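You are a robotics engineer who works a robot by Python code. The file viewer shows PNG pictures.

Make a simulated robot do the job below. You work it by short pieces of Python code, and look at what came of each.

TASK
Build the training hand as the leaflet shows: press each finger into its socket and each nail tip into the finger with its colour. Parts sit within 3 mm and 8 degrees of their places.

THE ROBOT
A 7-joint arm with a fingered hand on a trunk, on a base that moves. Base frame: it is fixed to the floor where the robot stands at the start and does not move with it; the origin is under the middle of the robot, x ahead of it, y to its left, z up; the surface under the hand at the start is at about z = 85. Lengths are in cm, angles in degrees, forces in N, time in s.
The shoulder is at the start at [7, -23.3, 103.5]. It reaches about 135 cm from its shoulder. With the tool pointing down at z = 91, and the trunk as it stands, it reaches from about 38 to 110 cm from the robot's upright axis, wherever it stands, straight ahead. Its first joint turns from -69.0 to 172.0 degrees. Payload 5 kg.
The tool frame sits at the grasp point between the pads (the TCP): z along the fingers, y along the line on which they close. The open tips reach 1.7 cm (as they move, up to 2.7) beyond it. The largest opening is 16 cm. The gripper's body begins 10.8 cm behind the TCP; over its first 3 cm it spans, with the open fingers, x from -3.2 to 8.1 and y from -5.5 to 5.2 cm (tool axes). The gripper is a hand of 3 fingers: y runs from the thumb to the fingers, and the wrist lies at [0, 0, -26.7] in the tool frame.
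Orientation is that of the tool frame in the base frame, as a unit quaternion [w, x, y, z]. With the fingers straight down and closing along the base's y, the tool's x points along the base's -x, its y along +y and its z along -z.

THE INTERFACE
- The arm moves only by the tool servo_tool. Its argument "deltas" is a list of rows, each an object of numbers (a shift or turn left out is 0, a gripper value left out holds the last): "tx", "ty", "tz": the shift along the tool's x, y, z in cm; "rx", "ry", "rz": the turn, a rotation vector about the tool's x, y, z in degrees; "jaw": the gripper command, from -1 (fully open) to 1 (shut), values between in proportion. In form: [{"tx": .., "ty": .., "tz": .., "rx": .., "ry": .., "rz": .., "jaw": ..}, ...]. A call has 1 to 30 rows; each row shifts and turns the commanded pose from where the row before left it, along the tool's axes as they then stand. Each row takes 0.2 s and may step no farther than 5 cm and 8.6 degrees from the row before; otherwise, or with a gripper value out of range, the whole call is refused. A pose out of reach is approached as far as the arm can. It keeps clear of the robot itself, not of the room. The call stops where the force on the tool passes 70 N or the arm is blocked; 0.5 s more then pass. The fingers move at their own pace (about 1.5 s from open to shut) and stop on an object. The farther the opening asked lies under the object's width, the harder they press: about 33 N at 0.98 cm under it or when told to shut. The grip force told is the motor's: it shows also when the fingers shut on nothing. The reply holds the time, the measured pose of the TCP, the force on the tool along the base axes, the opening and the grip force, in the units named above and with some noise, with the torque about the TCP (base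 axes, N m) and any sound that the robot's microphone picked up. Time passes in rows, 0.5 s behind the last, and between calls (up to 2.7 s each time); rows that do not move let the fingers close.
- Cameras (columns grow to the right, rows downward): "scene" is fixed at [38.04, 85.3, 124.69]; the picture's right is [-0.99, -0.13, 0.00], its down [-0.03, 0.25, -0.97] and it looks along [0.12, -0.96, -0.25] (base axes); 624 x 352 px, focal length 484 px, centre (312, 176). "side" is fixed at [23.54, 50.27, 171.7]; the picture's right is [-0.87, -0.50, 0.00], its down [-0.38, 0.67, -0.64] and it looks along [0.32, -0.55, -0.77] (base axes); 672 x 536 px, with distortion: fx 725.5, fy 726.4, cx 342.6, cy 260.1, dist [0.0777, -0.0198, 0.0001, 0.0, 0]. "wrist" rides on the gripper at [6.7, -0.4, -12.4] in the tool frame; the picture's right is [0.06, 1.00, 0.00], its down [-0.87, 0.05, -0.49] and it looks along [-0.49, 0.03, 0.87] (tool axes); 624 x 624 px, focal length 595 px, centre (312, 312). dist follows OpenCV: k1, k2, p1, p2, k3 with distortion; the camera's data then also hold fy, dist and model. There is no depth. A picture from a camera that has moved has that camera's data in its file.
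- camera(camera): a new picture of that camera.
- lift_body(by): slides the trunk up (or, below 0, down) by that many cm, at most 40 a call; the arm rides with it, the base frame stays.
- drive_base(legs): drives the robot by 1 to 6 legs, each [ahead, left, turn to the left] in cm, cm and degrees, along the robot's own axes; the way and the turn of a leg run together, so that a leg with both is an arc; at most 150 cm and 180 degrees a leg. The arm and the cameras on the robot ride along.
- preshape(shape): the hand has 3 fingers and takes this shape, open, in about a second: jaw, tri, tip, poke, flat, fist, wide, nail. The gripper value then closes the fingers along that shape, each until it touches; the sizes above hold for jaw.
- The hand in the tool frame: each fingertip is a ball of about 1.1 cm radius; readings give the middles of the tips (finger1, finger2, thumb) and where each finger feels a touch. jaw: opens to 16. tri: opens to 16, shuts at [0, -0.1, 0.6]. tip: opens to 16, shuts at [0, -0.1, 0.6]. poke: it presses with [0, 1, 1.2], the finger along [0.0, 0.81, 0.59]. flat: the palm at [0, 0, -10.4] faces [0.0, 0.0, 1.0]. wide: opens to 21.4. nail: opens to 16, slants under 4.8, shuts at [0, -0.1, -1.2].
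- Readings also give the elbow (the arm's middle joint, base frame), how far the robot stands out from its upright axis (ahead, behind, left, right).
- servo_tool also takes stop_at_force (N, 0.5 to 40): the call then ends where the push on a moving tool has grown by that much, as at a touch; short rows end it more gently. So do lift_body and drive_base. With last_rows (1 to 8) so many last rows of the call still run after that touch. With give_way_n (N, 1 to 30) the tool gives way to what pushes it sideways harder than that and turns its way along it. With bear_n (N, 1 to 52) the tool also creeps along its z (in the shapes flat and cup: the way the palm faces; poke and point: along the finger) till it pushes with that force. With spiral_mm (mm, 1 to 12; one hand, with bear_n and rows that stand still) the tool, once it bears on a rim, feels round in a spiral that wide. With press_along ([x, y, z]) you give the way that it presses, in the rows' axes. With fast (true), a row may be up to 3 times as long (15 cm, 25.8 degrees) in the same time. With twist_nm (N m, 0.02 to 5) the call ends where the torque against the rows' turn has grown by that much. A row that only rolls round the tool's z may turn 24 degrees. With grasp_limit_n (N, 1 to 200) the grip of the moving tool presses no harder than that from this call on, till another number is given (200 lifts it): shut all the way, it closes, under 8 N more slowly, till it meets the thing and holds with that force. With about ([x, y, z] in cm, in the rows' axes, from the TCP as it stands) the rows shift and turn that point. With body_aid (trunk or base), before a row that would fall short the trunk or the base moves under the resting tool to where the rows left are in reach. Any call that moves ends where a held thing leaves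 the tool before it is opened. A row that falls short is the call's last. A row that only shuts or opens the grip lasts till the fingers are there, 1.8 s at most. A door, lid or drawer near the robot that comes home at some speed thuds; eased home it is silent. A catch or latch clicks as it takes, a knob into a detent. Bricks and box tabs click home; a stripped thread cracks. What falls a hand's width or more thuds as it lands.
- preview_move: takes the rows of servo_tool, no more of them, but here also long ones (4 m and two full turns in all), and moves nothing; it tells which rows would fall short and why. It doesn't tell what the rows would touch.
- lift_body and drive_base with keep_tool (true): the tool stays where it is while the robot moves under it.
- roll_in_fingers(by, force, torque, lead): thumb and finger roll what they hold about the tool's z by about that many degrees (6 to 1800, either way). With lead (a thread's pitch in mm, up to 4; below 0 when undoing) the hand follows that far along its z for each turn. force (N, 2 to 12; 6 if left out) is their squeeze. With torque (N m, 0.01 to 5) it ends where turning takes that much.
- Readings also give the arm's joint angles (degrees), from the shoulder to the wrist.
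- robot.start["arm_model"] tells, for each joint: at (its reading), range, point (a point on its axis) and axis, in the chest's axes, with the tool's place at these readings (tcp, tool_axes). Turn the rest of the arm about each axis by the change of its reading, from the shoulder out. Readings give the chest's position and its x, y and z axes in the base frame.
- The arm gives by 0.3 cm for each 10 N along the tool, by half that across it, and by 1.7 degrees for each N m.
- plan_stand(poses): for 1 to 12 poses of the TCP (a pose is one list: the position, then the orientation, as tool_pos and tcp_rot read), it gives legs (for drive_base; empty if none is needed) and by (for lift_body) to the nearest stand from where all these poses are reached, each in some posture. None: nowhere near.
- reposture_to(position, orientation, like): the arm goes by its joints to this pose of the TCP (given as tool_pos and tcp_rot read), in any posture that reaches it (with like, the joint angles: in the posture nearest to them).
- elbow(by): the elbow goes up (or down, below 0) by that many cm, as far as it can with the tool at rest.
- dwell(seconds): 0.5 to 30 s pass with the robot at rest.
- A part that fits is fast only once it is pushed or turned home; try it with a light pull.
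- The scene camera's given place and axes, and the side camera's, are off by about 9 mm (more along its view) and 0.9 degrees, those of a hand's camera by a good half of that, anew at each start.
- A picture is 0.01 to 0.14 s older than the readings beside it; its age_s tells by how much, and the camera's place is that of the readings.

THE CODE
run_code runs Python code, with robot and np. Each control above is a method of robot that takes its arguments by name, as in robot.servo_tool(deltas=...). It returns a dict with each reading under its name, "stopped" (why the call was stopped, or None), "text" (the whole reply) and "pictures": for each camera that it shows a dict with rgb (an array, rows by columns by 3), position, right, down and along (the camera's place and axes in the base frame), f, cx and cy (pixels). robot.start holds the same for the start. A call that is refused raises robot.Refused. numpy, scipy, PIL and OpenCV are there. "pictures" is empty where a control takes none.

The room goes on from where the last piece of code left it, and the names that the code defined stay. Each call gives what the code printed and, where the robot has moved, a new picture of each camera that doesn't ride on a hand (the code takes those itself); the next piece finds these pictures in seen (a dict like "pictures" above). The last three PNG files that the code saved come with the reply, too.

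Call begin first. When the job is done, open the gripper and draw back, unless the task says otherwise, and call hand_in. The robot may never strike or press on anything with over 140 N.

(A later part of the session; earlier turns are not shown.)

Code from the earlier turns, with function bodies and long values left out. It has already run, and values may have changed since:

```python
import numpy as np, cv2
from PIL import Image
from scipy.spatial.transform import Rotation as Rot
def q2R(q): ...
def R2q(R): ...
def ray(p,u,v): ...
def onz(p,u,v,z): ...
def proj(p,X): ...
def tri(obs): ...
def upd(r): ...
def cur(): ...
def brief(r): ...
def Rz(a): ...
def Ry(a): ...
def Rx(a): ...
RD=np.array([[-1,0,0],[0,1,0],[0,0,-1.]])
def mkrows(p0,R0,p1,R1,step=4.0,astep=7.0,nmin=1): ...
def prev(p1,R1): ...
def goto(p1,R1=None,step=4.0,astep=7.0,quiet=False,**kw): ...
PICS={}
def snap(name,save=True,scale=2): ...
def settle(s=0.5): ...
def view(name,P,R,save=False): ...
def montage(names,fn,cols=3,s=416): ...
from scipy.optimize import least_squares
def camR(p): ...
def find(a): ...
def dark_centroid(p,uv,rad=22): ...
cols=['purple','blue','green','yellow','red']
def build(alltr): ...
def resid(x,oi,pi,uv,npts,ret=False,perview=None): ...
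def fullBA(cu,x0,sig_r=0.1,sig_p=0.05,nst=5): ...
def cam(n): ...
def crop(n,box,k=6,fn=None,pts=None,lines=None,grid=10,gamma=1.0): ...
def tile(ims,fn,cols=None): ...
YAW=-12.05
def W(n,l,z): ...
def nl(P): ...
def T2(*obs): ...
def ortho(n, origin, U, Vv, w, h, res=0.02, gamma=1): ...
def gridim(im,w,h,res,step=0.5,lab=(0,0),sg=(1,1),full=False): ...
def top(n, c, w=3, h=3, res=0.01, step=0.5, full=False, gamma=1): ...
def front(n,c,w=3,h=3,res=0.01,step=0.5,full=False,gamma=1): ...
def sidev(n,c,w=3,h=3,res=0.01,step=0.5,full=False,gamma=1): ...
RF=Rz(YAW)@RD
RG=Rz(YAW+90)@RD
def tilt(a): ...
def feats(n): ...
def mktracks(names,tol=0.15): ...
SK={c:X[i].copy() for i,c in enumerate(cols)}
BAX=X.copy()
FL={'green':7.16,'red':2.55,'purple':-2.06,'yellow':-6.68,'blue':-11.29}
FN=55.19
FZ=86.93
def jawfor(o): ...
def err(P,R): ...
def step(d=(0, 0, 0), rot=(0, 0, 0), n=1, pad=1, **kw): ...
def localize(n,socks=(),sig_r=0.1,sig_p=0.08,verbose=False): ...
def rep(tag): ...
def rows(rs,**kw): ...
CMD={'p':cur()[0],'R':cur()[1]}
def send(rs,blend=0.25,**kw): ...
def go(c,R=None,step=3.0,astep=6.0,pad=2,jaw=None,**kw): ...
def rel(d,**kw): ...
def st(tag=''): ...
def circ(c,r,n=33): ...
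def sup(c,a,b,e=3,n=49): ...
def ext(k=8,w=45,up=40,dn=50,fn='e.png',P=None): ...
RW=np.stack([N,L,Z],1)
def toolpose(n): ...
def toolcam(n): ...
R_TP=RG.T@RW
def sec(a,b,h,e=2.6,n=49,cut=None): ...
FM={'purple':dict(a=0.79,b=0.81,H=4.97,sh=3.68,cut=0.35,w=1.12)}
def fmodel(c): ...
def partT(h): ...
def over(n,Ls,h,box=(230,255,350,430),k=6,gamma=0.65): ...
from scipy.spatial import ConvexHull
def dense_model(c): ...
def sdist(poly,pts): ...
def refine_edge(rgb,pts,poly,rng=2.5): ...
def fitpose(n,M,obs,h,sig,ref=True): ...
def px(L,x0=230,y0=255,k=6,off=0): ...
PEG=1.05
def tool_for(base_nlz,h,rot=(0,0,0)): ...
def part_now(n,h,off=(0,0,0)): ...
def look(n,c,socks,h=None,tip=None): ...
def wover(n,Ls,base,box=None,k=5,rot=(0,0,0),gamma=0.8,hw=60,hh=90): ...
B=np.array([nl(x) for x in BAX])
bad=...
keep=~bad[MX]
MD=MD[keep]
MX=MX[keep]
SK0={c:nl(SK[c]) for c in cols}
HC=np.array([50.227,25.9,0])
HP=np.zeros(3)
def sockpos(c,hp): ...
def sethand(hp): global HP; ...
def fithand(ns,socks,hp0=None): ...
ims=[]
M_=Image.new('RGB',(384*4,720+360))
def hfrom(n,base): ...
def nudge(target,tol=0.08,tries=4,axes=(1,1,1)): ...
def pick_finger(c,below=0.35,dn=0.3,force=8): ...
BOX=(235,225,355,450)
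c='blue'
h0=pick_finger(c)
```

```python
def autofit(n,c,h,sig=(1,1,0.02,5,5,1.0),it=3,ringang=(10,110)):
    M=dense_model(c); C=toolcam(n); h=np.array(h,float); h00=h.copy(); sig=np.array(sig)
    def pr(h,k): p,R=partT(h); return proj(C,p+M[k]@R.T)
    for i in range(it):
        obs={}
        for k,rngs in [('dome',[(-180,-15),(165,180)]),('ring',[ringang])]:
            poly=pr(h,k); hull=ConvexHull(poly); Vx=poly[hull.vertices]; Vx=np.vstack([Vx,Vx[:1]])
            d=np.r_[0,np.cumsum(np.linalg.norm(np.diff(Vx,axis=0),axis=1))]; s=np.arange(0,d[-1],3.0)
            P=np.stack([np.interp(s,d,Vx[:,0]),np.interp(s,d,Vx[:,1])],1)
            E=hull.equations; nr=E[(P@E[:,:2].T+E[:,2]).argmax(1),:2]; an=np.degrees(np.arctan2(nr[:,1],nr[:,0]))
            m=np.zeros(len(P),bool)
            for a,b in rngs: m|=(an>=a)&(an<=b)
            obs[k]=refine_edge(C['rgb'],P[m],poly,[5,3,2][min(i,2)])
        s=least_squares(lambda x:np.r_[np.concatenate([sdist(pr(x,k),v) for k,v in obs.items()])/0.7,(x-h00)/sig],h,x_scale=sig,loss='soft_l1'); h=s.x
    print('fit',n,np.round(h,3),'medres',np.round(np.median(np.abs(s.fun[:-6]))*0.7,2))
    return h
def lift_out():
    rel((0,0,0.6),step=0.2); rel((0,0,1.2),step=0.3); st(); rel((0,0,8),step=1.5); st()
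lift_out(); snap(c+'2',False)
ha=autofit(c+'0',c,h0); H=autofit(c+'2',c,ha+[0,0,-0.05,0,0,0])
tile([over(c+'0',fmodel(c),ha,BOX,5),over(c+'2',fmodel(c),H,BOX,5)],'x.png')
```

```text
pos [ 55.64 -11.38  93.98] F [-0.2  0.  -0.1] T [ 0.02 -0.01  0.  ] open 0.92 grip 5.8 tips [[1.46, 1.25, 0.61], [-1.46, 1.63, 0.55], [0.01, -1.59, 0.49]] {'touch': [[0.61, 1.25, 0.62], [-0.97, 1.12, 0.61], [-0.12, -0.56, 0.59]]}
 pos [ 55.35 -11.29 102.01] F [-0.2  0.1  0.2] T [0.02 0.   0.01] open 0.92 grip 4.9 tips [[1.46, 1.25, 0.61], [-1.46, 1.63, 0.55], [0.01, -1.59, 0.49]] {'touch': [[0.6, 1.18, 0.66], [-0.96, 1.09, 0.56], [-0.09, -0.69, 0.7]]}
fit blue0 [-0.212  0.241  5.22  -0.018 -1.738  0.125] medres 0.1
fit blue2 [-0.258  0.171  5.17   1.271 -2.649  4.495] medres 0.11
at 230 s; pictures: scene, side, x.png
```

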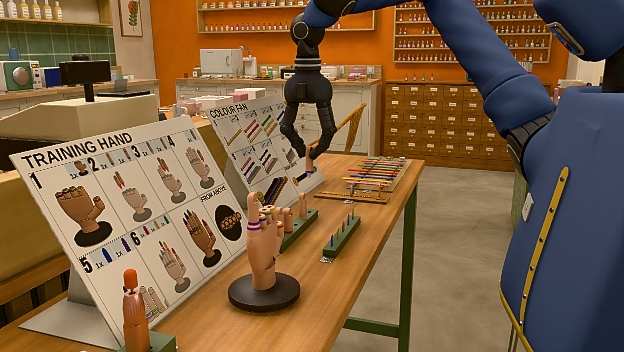

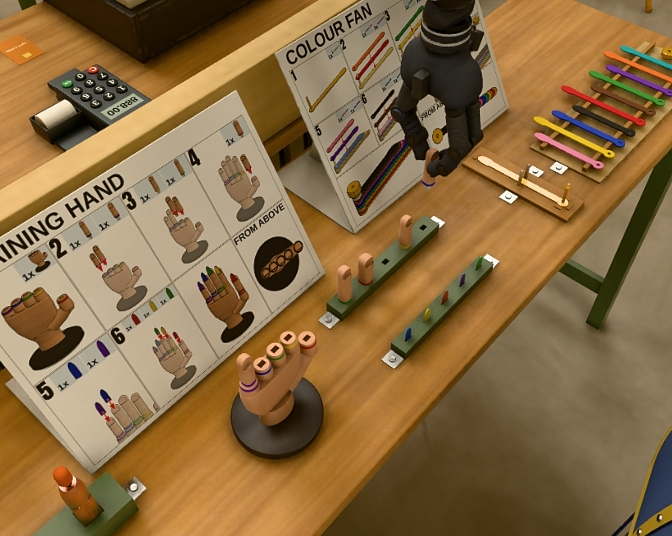

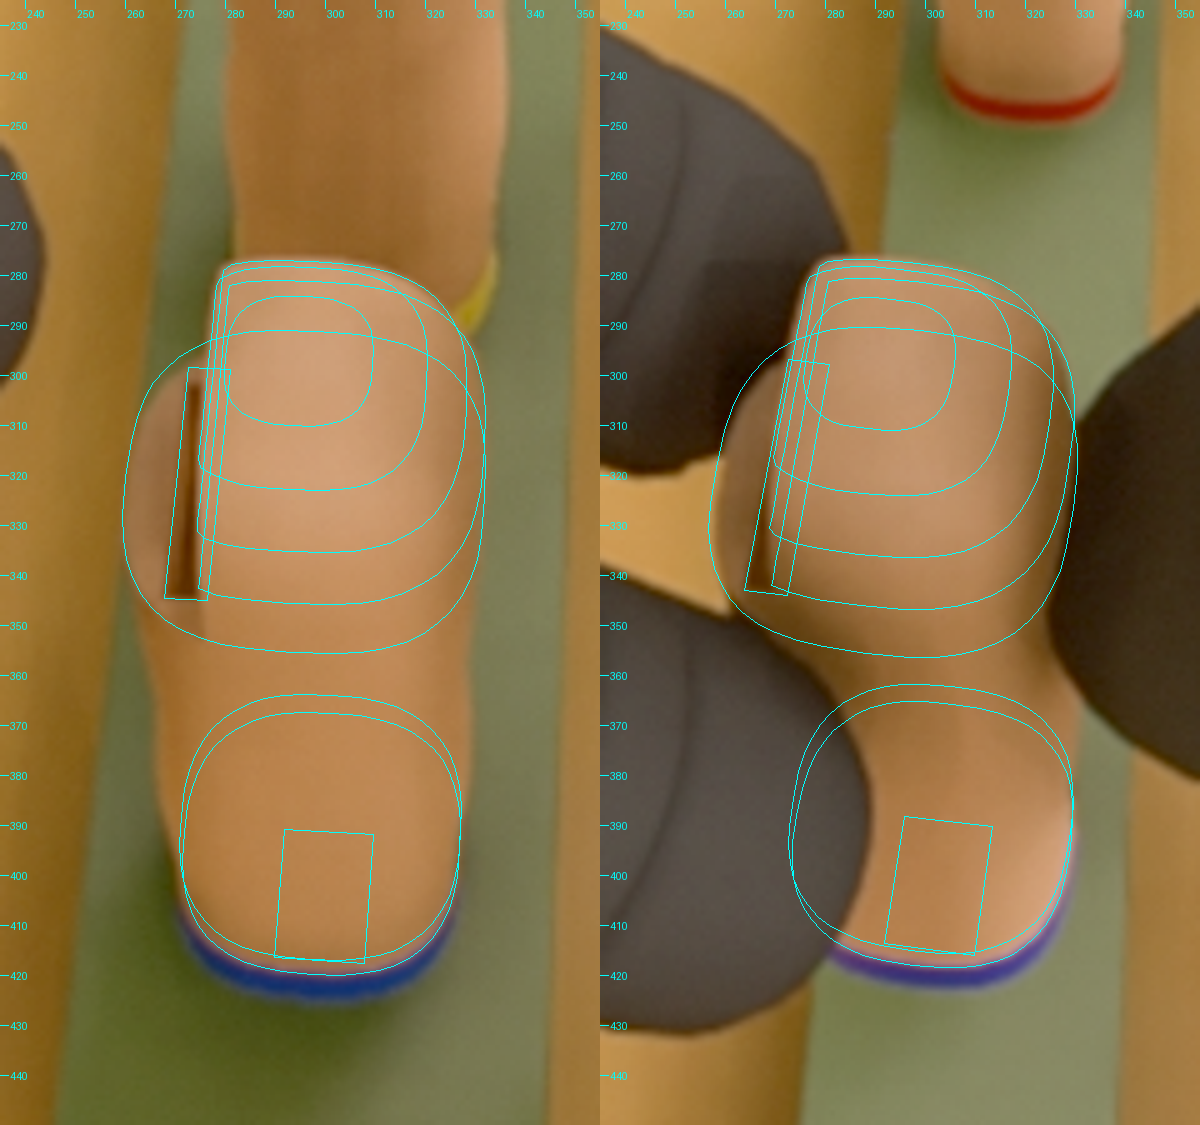

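```python
BIAS=np.array([-0.02,0.24,5.22,0,0,0])-ha; print(BIAS)
H=H+BIAS; print(H)
def hover(c,gap,**kw):
    P,R=tool_for(nl(SK[c])+[0,0,PEG+gap],H,(0,0,HP[2])); return go(P,R,**kw)
go(nl(CMD['p'])*[1,1,0]+[0,0,113]); 
hover(c,5.5); st(); snap('b3',False); H=autofit('b3',c,H-BIAS)+BIAS
hover(c,2.0,step=1,stop_at_force=3)
hover(c,0.5,step=0.5,stop_at_force=3); st()
e,a=look('b4',c,['green','yellow','red'])
Image.fromarray(PICS['b4']['rgb']).resize((1248,1248),Image.LANCZOS).save('w.png')
ext(10,36,50,22,P=SK[c]+[0,0,1])
```

```text
[ 1.92154277e-01 -1.11598945e-03 -3.35454102e-04  1.75366473e-02
  1.73753301e+00 -1.25004262e-01]
[-0.06582148  0.17009163  5.16967948  1.28818602 -0.91179042  4.37046346]
 pos [ 50.19  27.45 111.19] F [0.3 0.5 0.1] T [0.01 0.01 0.02] open 0.88 grip 5.3 tips [[1.46, 1.25, 0.61], [-1.48, 1.62, 0.66], [0.01, -1.59, 0.49]] {'touch': [[0.57, 1.19, 0.6], [-1.12, 1.02, 0.6], [-0.09, -0.61, 0.57]]}
fit b3 [-0.222  0.198  5.17   0.3   -2.267  5.298] medres 0.12
 pos [ 50.18  27.2  106.26] F [-0.1 -0.5 -0.4] T [-0.01 -0.   -0.01] open 0.96 grip 6.0 tips [[1.5, 1.37, 0.61], [-1.49, 1.7, 0.61], [0.01, -1.59, 0.49]] {'touch': [[0.61, 1.13, 0.6], [-1.0, 0.93, 0.59], [-0.13, -0.61, 0.59]]}
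  look b4 tip-sock [0.048 0.049 0.444] ang [ 0.1 -0.2  4.2] nf 79 dv [-0.   -0.03 -0.02 -0.02 -0.07  0.01]
at 238 s; pictures: scene, side, w.png, e.png
```

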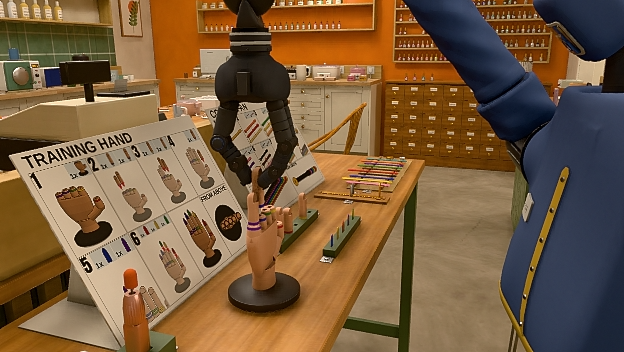

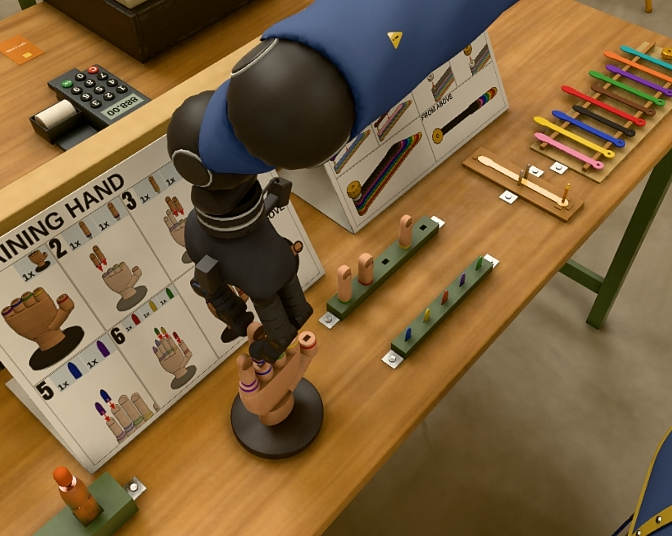

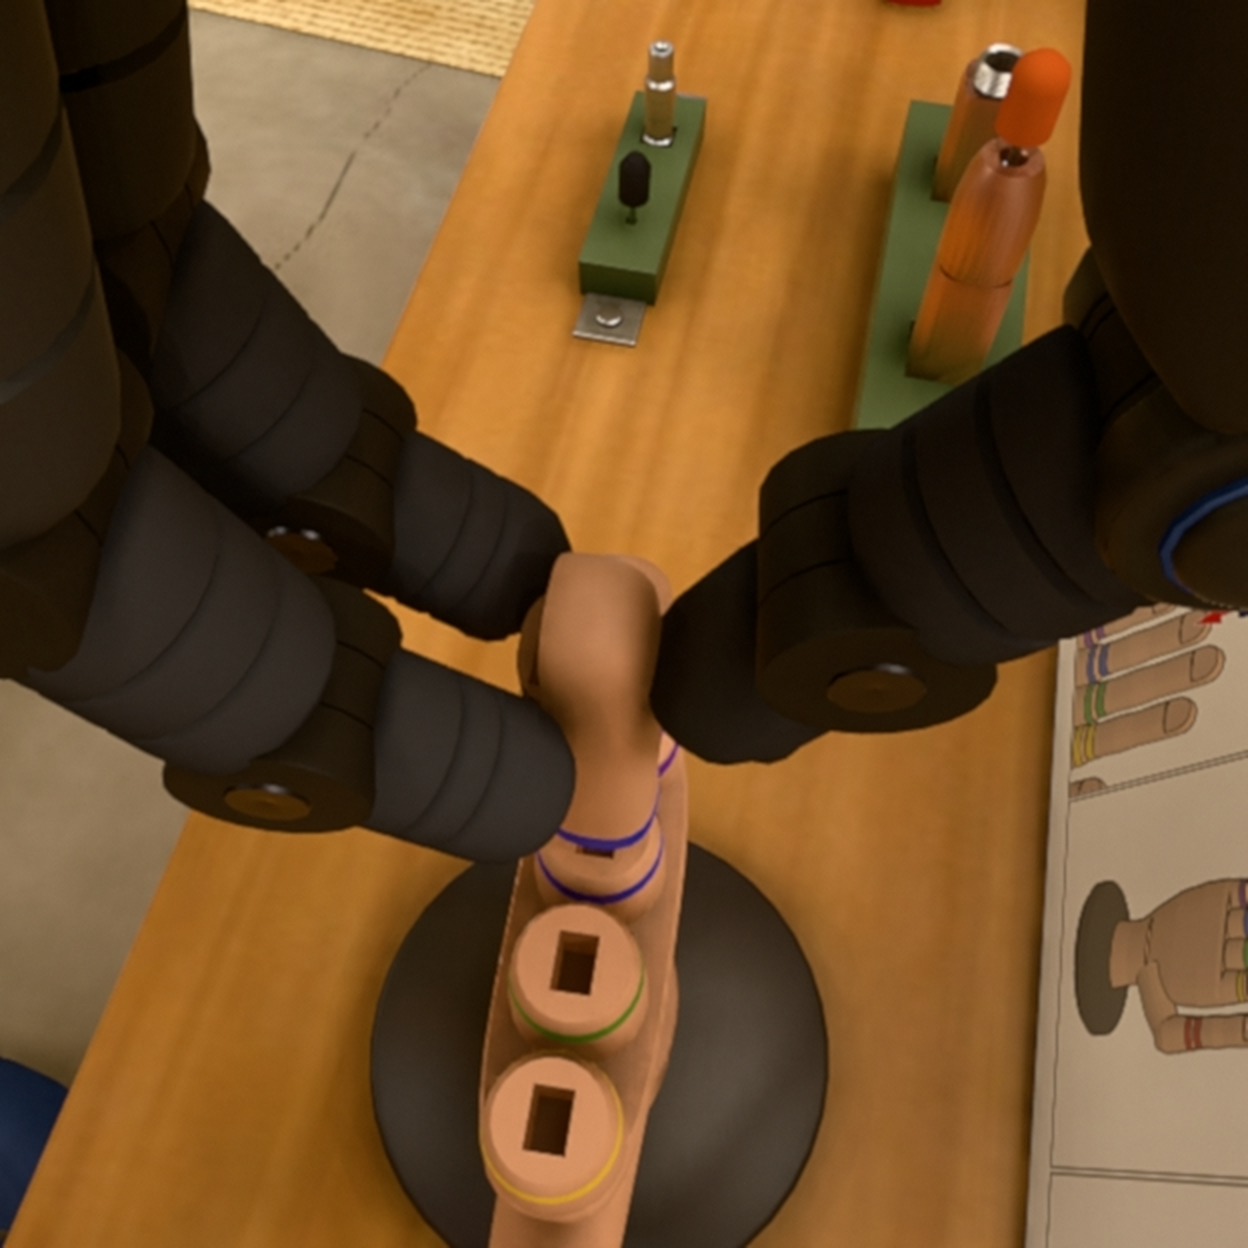

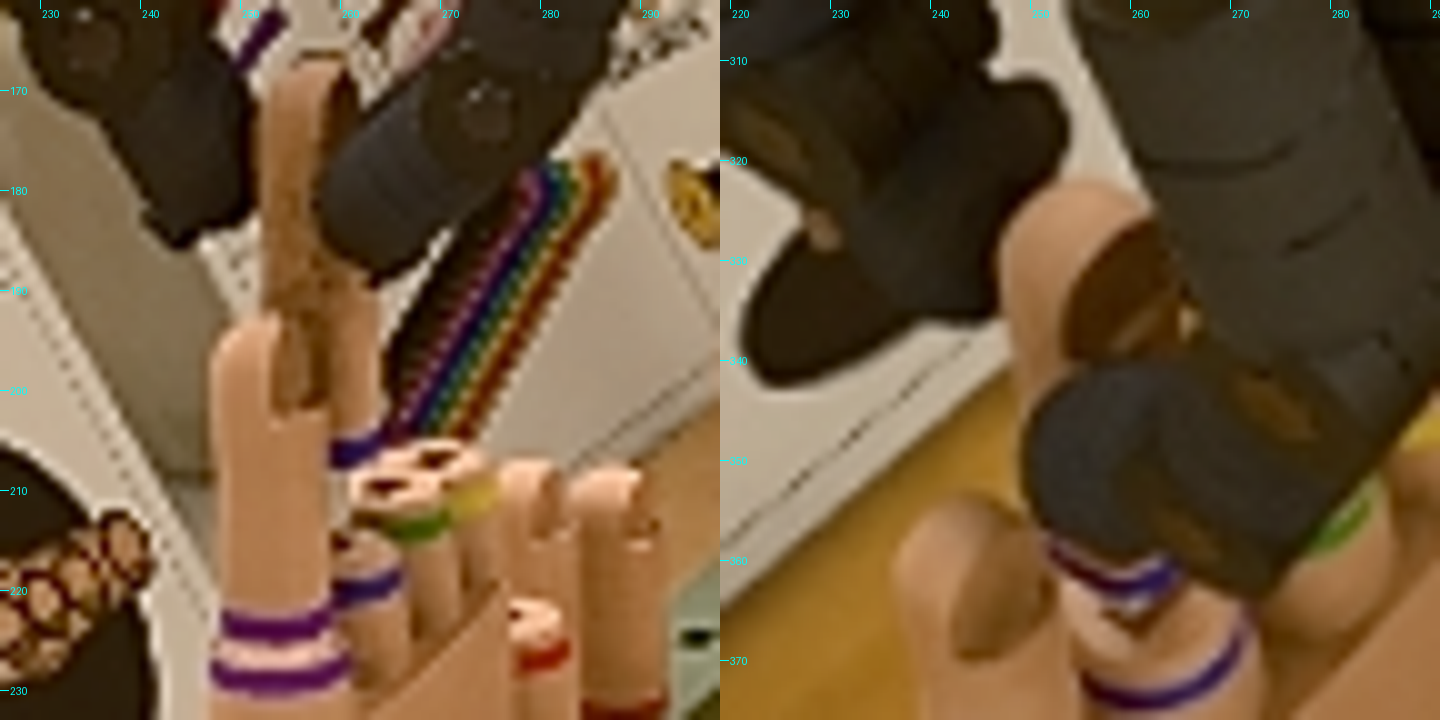

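```python
H=autofit('b4',c,H-BIAS)+BIAS
t,a=part_now('b4',H,(0,0,-PEG)); e=t-nl(SK[c]); print(e,a)
r=rel((-e[0]*0.7,-e[1]*0.7,0))
r=rel((0,0,-1.0),step=0.1,stop_at_force=2.5); st()
e,a=look('b5',c,['green','yellow','red']); H2=autofit('b5',c,H-BIAS)+BIAS
print(part_now('b5',H2,(0,0,-PEG))[0]-nl(SK[c]))
tile([over('b4',fmodel(c),H,BOX,5),over('b5',fmodel(c),H2,BOX,5)],'x.png')
ext(10,36,50,22,P=SK[c]+[0,0,1])
```

```text
fit b4 [-0.211  0.182  5.173  0.995 -2.06   5.593] medres 0.17
[0.07769447 0.03819987 0.44142435] [-0.0349929  -0.90889246  3.903837  ]
 pos [ 50.06  27.28 105.2 ] F [ 0.4 -0.2 -0.8] T [ 0.    0.   -0.02] open 0.97 grip 6.0 tips [[1.5, 1.37, 0.61], [-1.49, 1.7, 0.61], [0.04, -1.52, 0.53]] {'touch': [[0.56, 1.21, 0.66], [-1.07, 1.06, 0.59], [-0.07, -0.51, 0.64]]}
  look b5 tip-sock [-0.046  0.03  -0.599] ang [-0.  -0.9  3.9] nf 75 dv [ 0.03  0.02 -0.05 -0.02 -0.04 -0.01]
fit b5 [-0.199  0.161  5.175  1.413 -1.916  5.855] medres 0.19
[-0.01532891  0.02085056 -0.60127709]
at 241 s; pictures: scene, side, x.png, e.png
```

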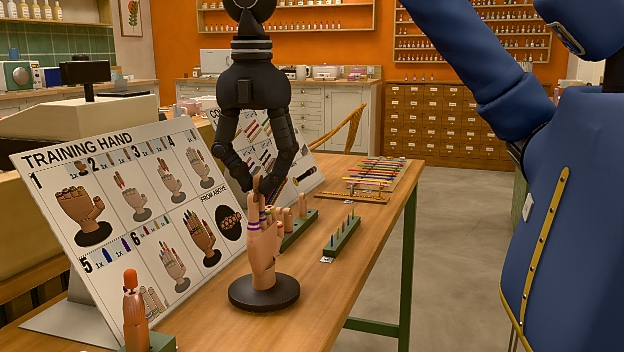

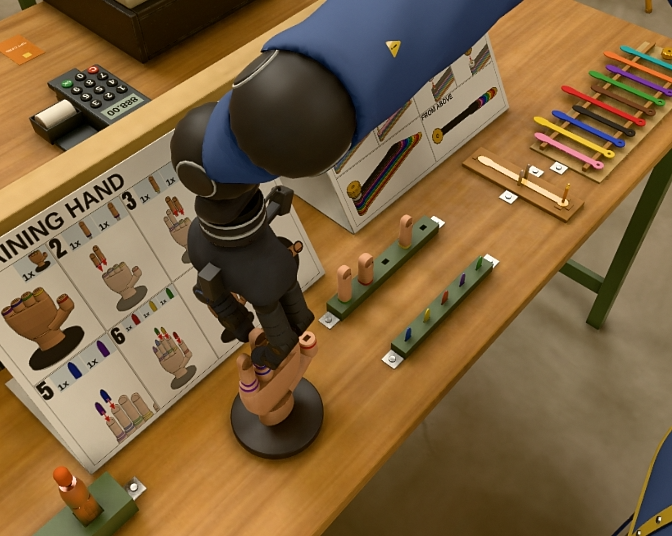

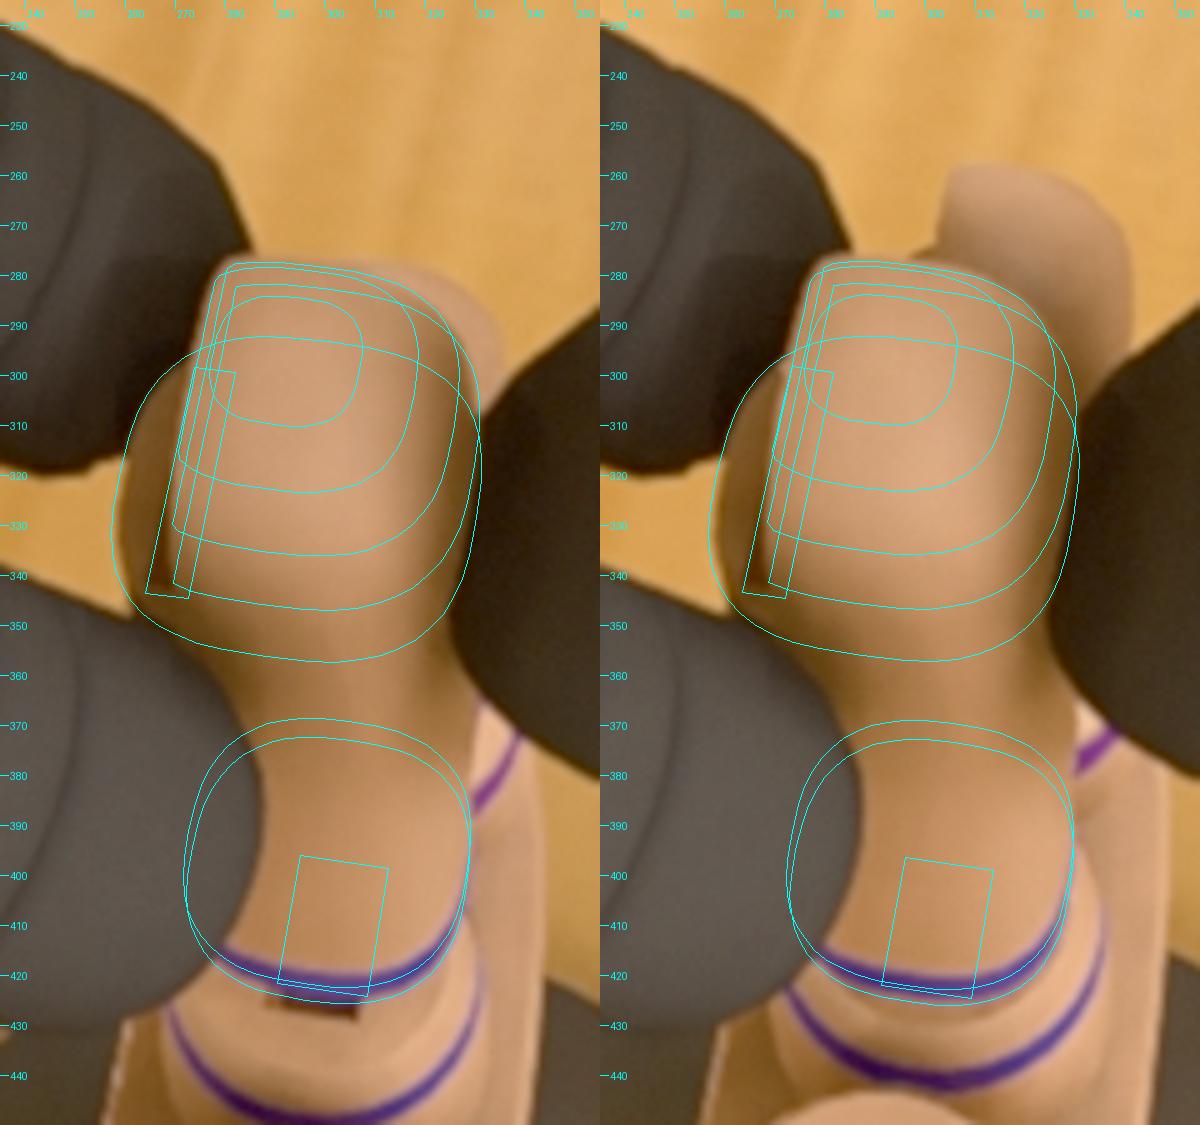

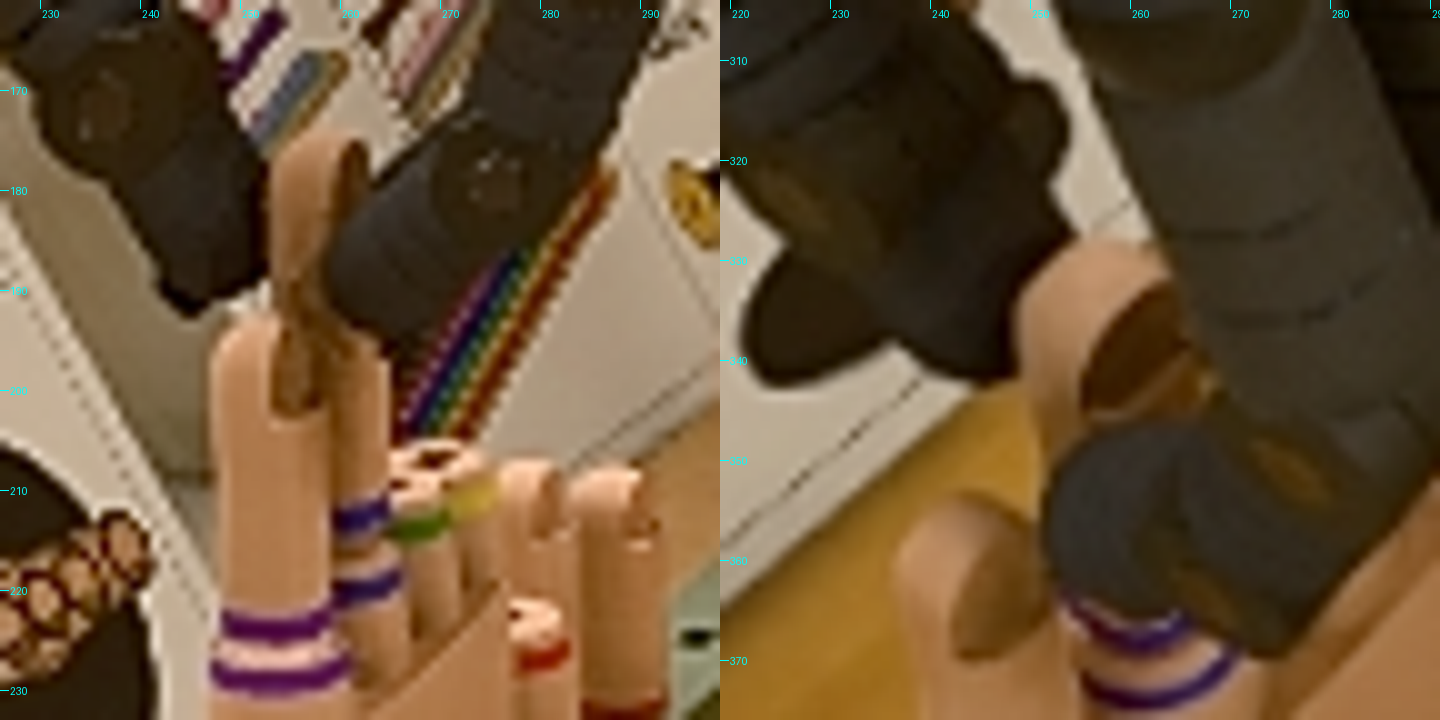

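```python
def press(maxd=1.2,fmax=8,stp=0.12,dirn=(0,0)):
    z0=CMD['p'][2]; heard=False
    while z0-CMD['p'][2]<maxd:
        r=rel((dirn[0],dirn[1],-stp),pad=3,stop_at_force=12); st()
        if r.get('heard'): heard=True
        f=r.get('mean force',r['ft_force'])
        if heard or r['stopped'] or f[2]>fmax or np.hypot(f[0],f[1])>3: break
    return heard
press()
```

```text
pos [ 50.08  27.33 105.04] F [ 0.1  0.1 -0.4] T [ 0.01 -0.01  0.  ] open 0.97 grip 5.7 tips [[1.5, 1.37, 0.61], [-1.49, 1.7, 0.61], [0.04, -1.52, 0.53]] {'touch': [[0.61, 1.24, 0.58], [-1.11, 1.05, 0.57], [-0.1, -0.63, 0.64]]}
 pos [ 50.16  27.27 104.93] F [ 0.1 -0.1  0.1] T [ 0.    0.   -0.01] open 0.97 grip 6.2 tips [[1.5, 1.37, 0.61], [-1.49, 1.7, 0.61], [0.04, -1.52, 0.53]] {'touch': [[0.62, 1.17, 0.61], [-1.0, 1.01, 0.6], [-0.09, -0.63, 0.62]]}
 pos [ 50.02  27.33 104.89] F [0.3 0.  0.2] T [ 0.    0.03 -0.02] open 0.97 grip 6.0 tips [[1.5, 1.37, 0.61], [-1.49, 1.7, 0.61], [0.04, -1.52, 0.53]] {'touch': [[0.6, 1.25, 0.54], [-0.99, 1.02, 0.58], [-0.14, -0.6, 0.6]]}
 pos [ 50.1   27.3  104.78] F [ 0.  -0.1  0.5] T [-0.02  0.03  0.01] open 0.97 grip 5.8 tips [[1.5, 1.37, 0.61], [-1.49, 1.7, 0.61], [0.01, -1.49, 0.41]] {'touch': [[0.54, 1.27, 0.67], [-0.99, 0.99, 0.63], [-0.11, -0.61, 0.61]]}
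 pos [ 50.13  27.29 104.74] F [0.4 0.  2. ] T [-0.   -0.03  0.  ] open 0.95 grip 5.8 tips [[1.56, 1.3, 0.61], [-1.43, 1.51, 0.52], [-0.03, -1.61, 0.52]] {'touch': [[0.59, 1.22, 0.66], [-1.06, 0.98, 0.61], [-0.06, -0.62, 0.66]]}
SOUND snap
 pos [ 50.01  27.28 104.72] F [2.8 0.5 4.7] T [-0.02 -0.06  0.  ] open 0.96 grip 8.3 tips [[1.56, 1.3, 0.61], [-1.46, 1.57, 0.52], [-0.03, -1.61, 0.52]] {'touch': [[0.57, 1.19, 0.58], [-0.95, 0.93, 0.53], [0.01, -0.71, 0.65]], 'heard': 'snap'}
at 247 s; pictures: scene, side
```

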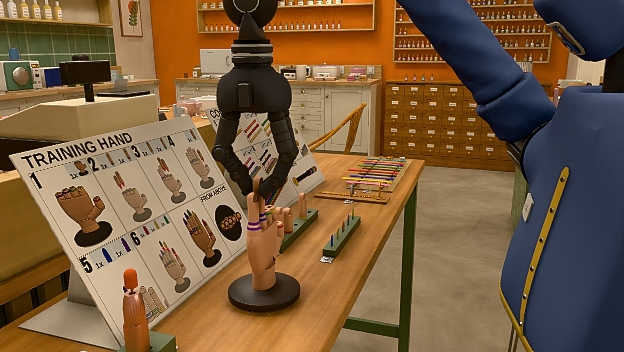

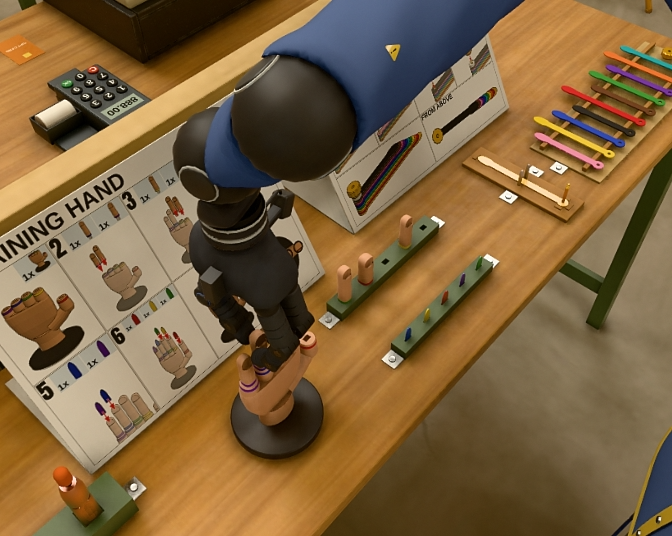

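```python
def release(o=3.2,up=7):
    send([{'jaw':jawfor(o)},{},{}]); st()
    rel((0,0,2),step=0.5,stop_at_force=3); rel((0,0,up-2),step=2)
def remeasure(socks,tag):
    go((50.8,20,111),RG,jaw=-0.6); snap(tag+'a',False)
    go((49,23,111),Rz(YAW+10)@RD); snap(tag+'b',False)
    fithand([tag+'a',tag+'b'],socks)
release(); remeasure(['green','yellow','red'],'h4')
tile([wover(n,fmodel(c),nl(SK[c]),rot=(0,0,HP[2]),k=4) for n in ['h4a','h4b']],'x.png')
```

```text
pos [ 50.05  27.26 104.76] F [0.5 0.1 0.3] T [ 0.03  0.02 -0.01] open 3.29 grip 0.1 tips [[1.51, 2.64, 0.6], [-1.49, 2.64, 0.61], [-0.01, -2.78, 0.54]] {}
hand [-0.289  0.188  3.933] 6 res [-0.   0.4 -0.2  0.3  0.1 -0.  -0.2 -0.1 -0.3 -0.1 -0.2 -0. ]
at 257 s; pictures: scene, side, x.png
```

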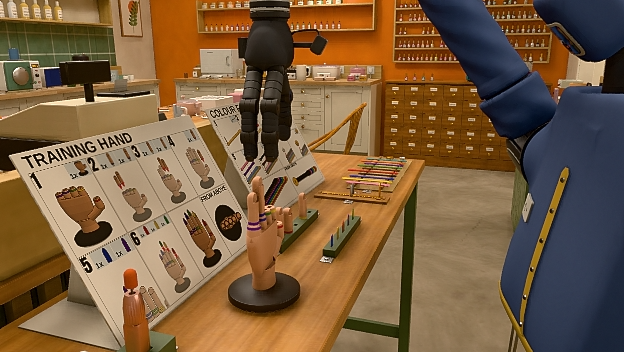

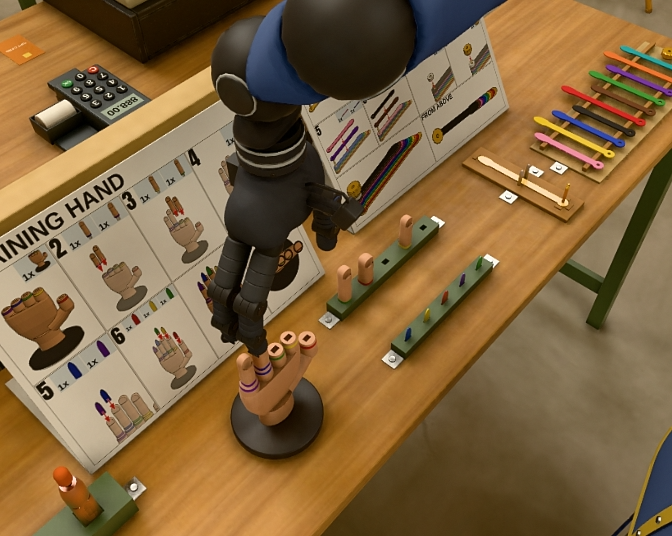

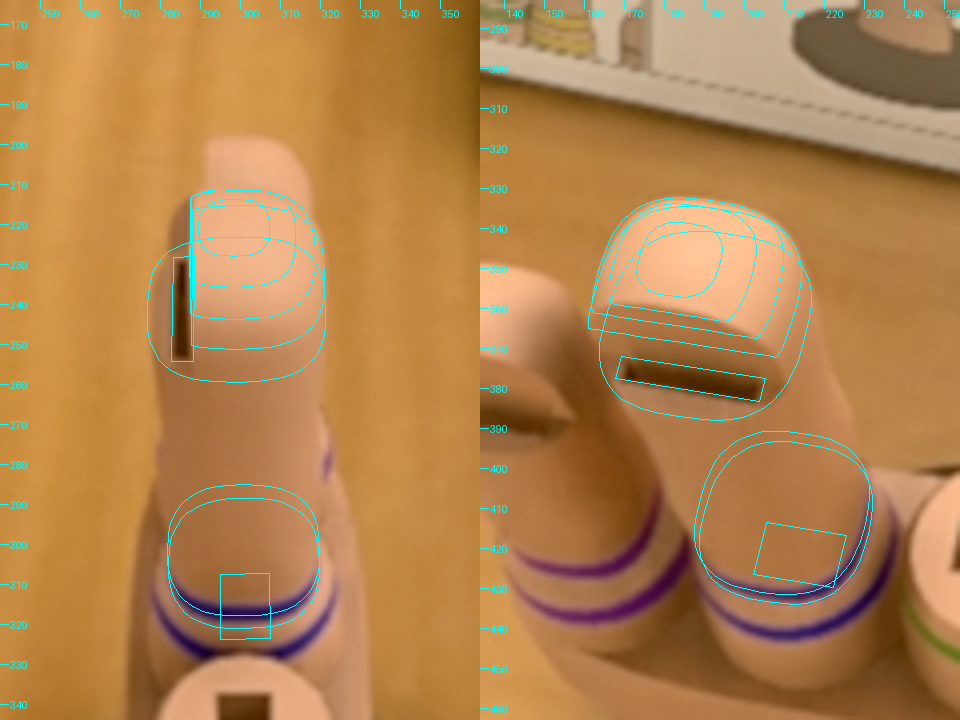

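```python
go((50,12,111),RG)
c='yellow'; h0=pick_finger(c,below=0.6,dn=0.28)
lift_out(); snap(c+'2',False)
ha=autofit(c+'0',c,h0); hb=autofit(c+'2',c,ha+[0,0,-0.05,0,0,0])
tile([over(c+'0',fmodel(c),h0,BOX,4),over(c+'0',fmodel(c),ha,BOX,4),over(c+'2',fmodel(c),hb,BOX,4)],'x.png')
```

```text
pos [55.47 -6.74 91.79] F [ 0.2 -0.2 -0.1] T [-0.01  0.05 -0.02] open 3.33 grip 0.1 tips [[1.47, 2.75, 0.58], [-1.53, 2.83, 0.72], [0.0, -2.98, 0.47]] {}
h0 [-0.12  0.24  4.82  0.07  0.01 -0.19]
 pos [55.47 -6.74 91.78] F [-0.1 -0.   0.1] T [ 0.02 -0.01  0.02] open 0.93 grip 5.7 tips [[1.48, 1.32, 0.61], [-1.48, 1.57, 0.7], [0.04, -1.72, 0.55]] {'touch': [[0.63, 0.94, 0.61], [-0.91, 1.01, 0.63], [-0.06, -0.75, 0.61]]}
 pos [55.37 -6.81 93.56] F [0.2 0.1 0. ] T [ 0.02 -0.04  0.01] open 0.79 grip 6.7 tips [[1.48, 1.32, 0.61], [-1.48, 1.57, 0.7], [0.04, -1.72, 0.55]] {'touch': [[0.66, 1.06, 0.53], [-0.91, 0.99, 0.53], [0.05, -0.74, 0.62]]}
 pos [ 55.29  -6.6  101.63] F [ 0.2 -0.2  0.2] T [ 0.02  0.02 -0.01] open 0.79 grip 6.0 tips [[1.48, 1.32, 0.61], [-1.48, 1.57, 0.7], [0.04, -1.72, 0.55]] {'touch': [[0.68, 1.15, 0.62], [-0.92, 0.98, 0.59], [0.11, -0.69, 0.63]]}
fit yellow0 [-0.065  0.117  4.81   0.386  0.407  0.874] medres 0.13
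fit yellow2 [ 0.022  0.236  4.755 -1.119 -0.038  1.579] medres 0.11
at 276 s; pictures: scene, side, x.png
```

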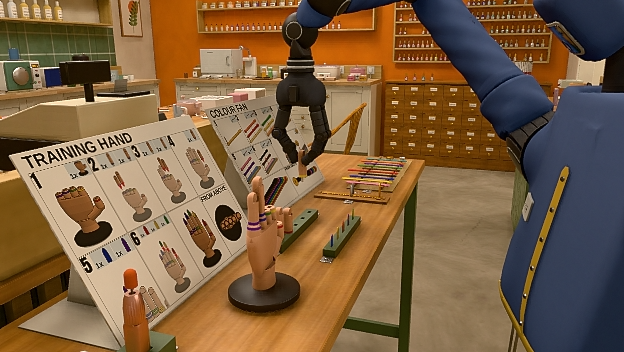

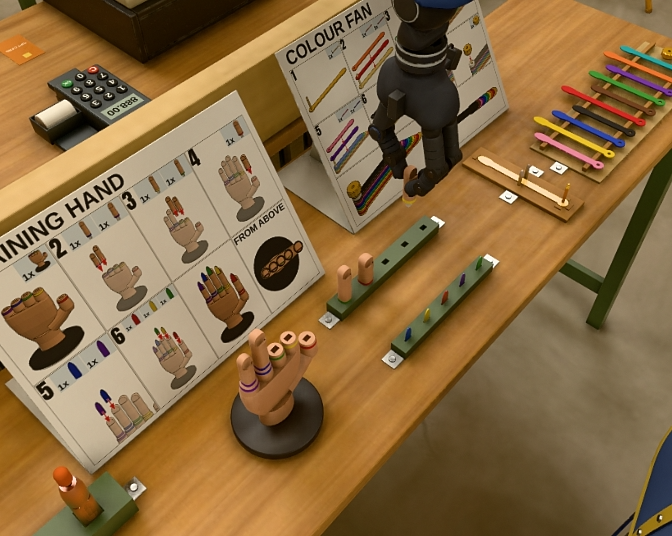

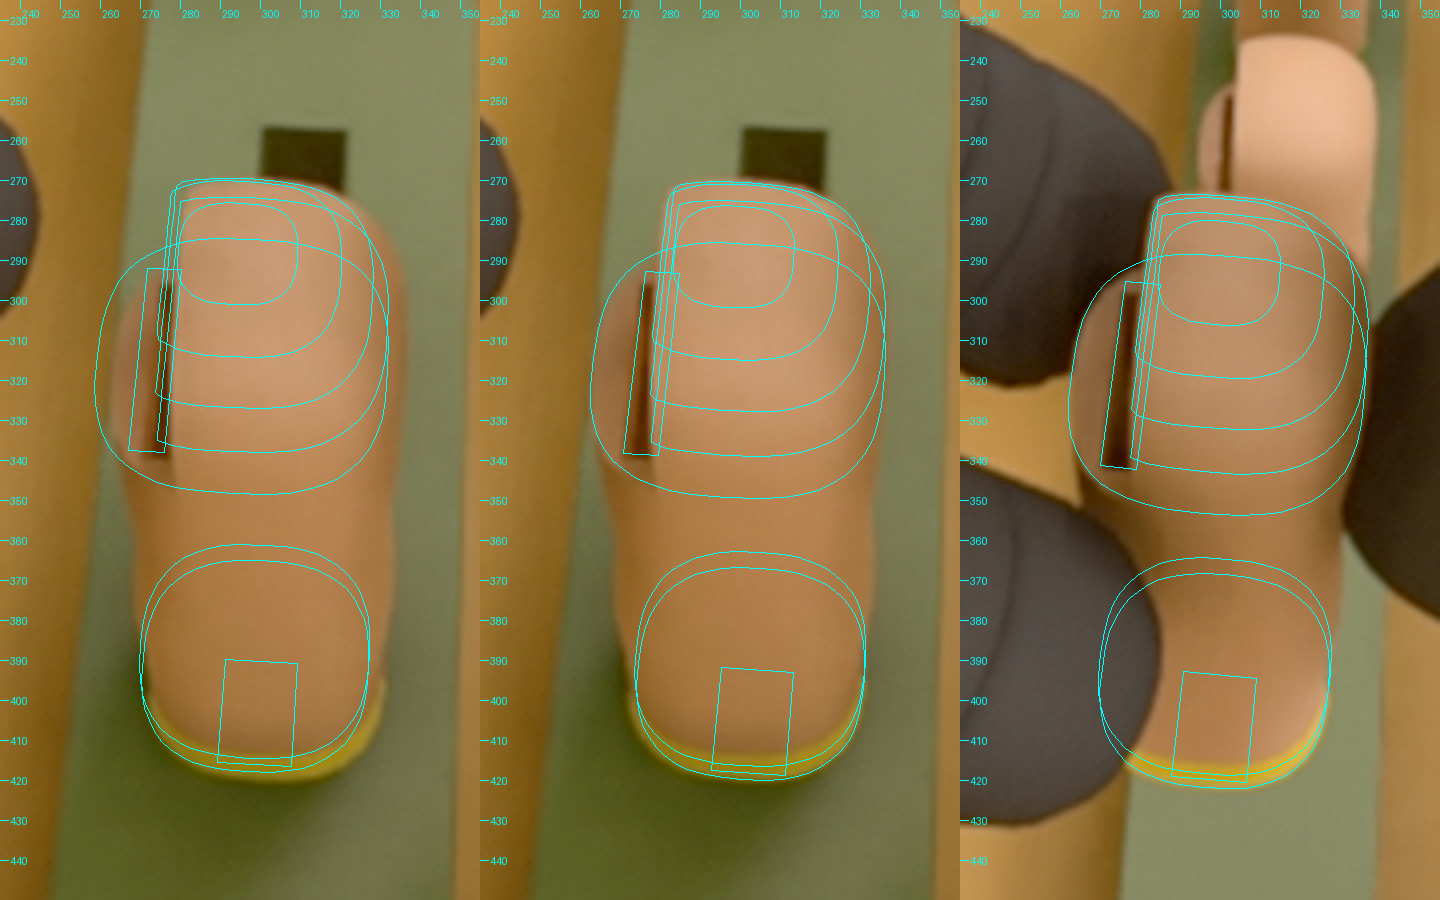

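```python
BIAS=np.array([0,0.02,0,-0.4,-0.3,-0.8]); H=hb+BIAS
def approach(c,socks,tag):
    global H
    go(nl(CMD['p'])*[1,1,0]+[0,0,113.5]); 
    hover(c,SK['green'][2]+6.5-SK[c][2]); st(); snap(tag+'3',False); H=autofit(tag+'3',c,H-BIAS)+BIAS
    hover(c,2.0,step=1,stop_at_force=3)
    hover(c,0.5,step=0.5,stop_at_force=3); st()
    e,a=look(tag+'4',c,socks); H=autofit(tag+'4',c,H-BIAS)+BIAS
    t,a=part_now(tag+'4',H,(0,0,-PEG)); e=t-nl(SK[c]); print(e,a)
    tile([crop(tag+'4',(150,200,450,624),2),over(tag+'4',fmodel(c),H,BOX,4)],'x.png')
    ext(10,36,50,22,P=SK[c]+[0,0,1])
    return e
e=approach(c,['red'],'y')
```

```text
pos [ 50.18  22.67 112.07] F [0.2 0.4 0.2] T [0.01 0.   0.01] open 0.79 grip 7.7 tips [[1.48, 1.32, 0.61], [-1.54, 1.51, 0.62], [0.04, -1.72, 0.55]] {'touch': [[0.72, 1.0, 0.58], [-0.94, 1.03, 0.57], [0.02, -0.68, 0.68]]}
fit y3 [ 0.014  0.33   4.752 -2.231  0.02   1.732] medres 0.15
 pos [ 50.29  22.61 105.7 ] F [ 0.  -0.6 -0.4] T [-0.    0.01  0.02] open 0.86 grip 8.0 tips [[1.48, 1.32, 0.61], [-1.52, 1.6, 0.7], [0.0, -1.6, 0.55]] {'touch': [[0.66, 1.11, 0.61], [-1.0, 1.12, 0.63], [0.11, -0.72, 0.47]]}
  look y4 tip-sock [-0.043 -0.032  0.434] ang [-0.1 -0.1  3.8] nf 86 dv [-0.01  0.02  0.02 -0.02 -0.01  0.09]
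fit y4 [ 0.008  0.26   4.745 -0.743  0.171  2.322] medres 0.18
[ 0.05404846 -0.02040475  0.44509609] [-0.16505934 -1.62746286  3.23682158]
at 284 s; pictures: scene, side, x.png, e.png
```

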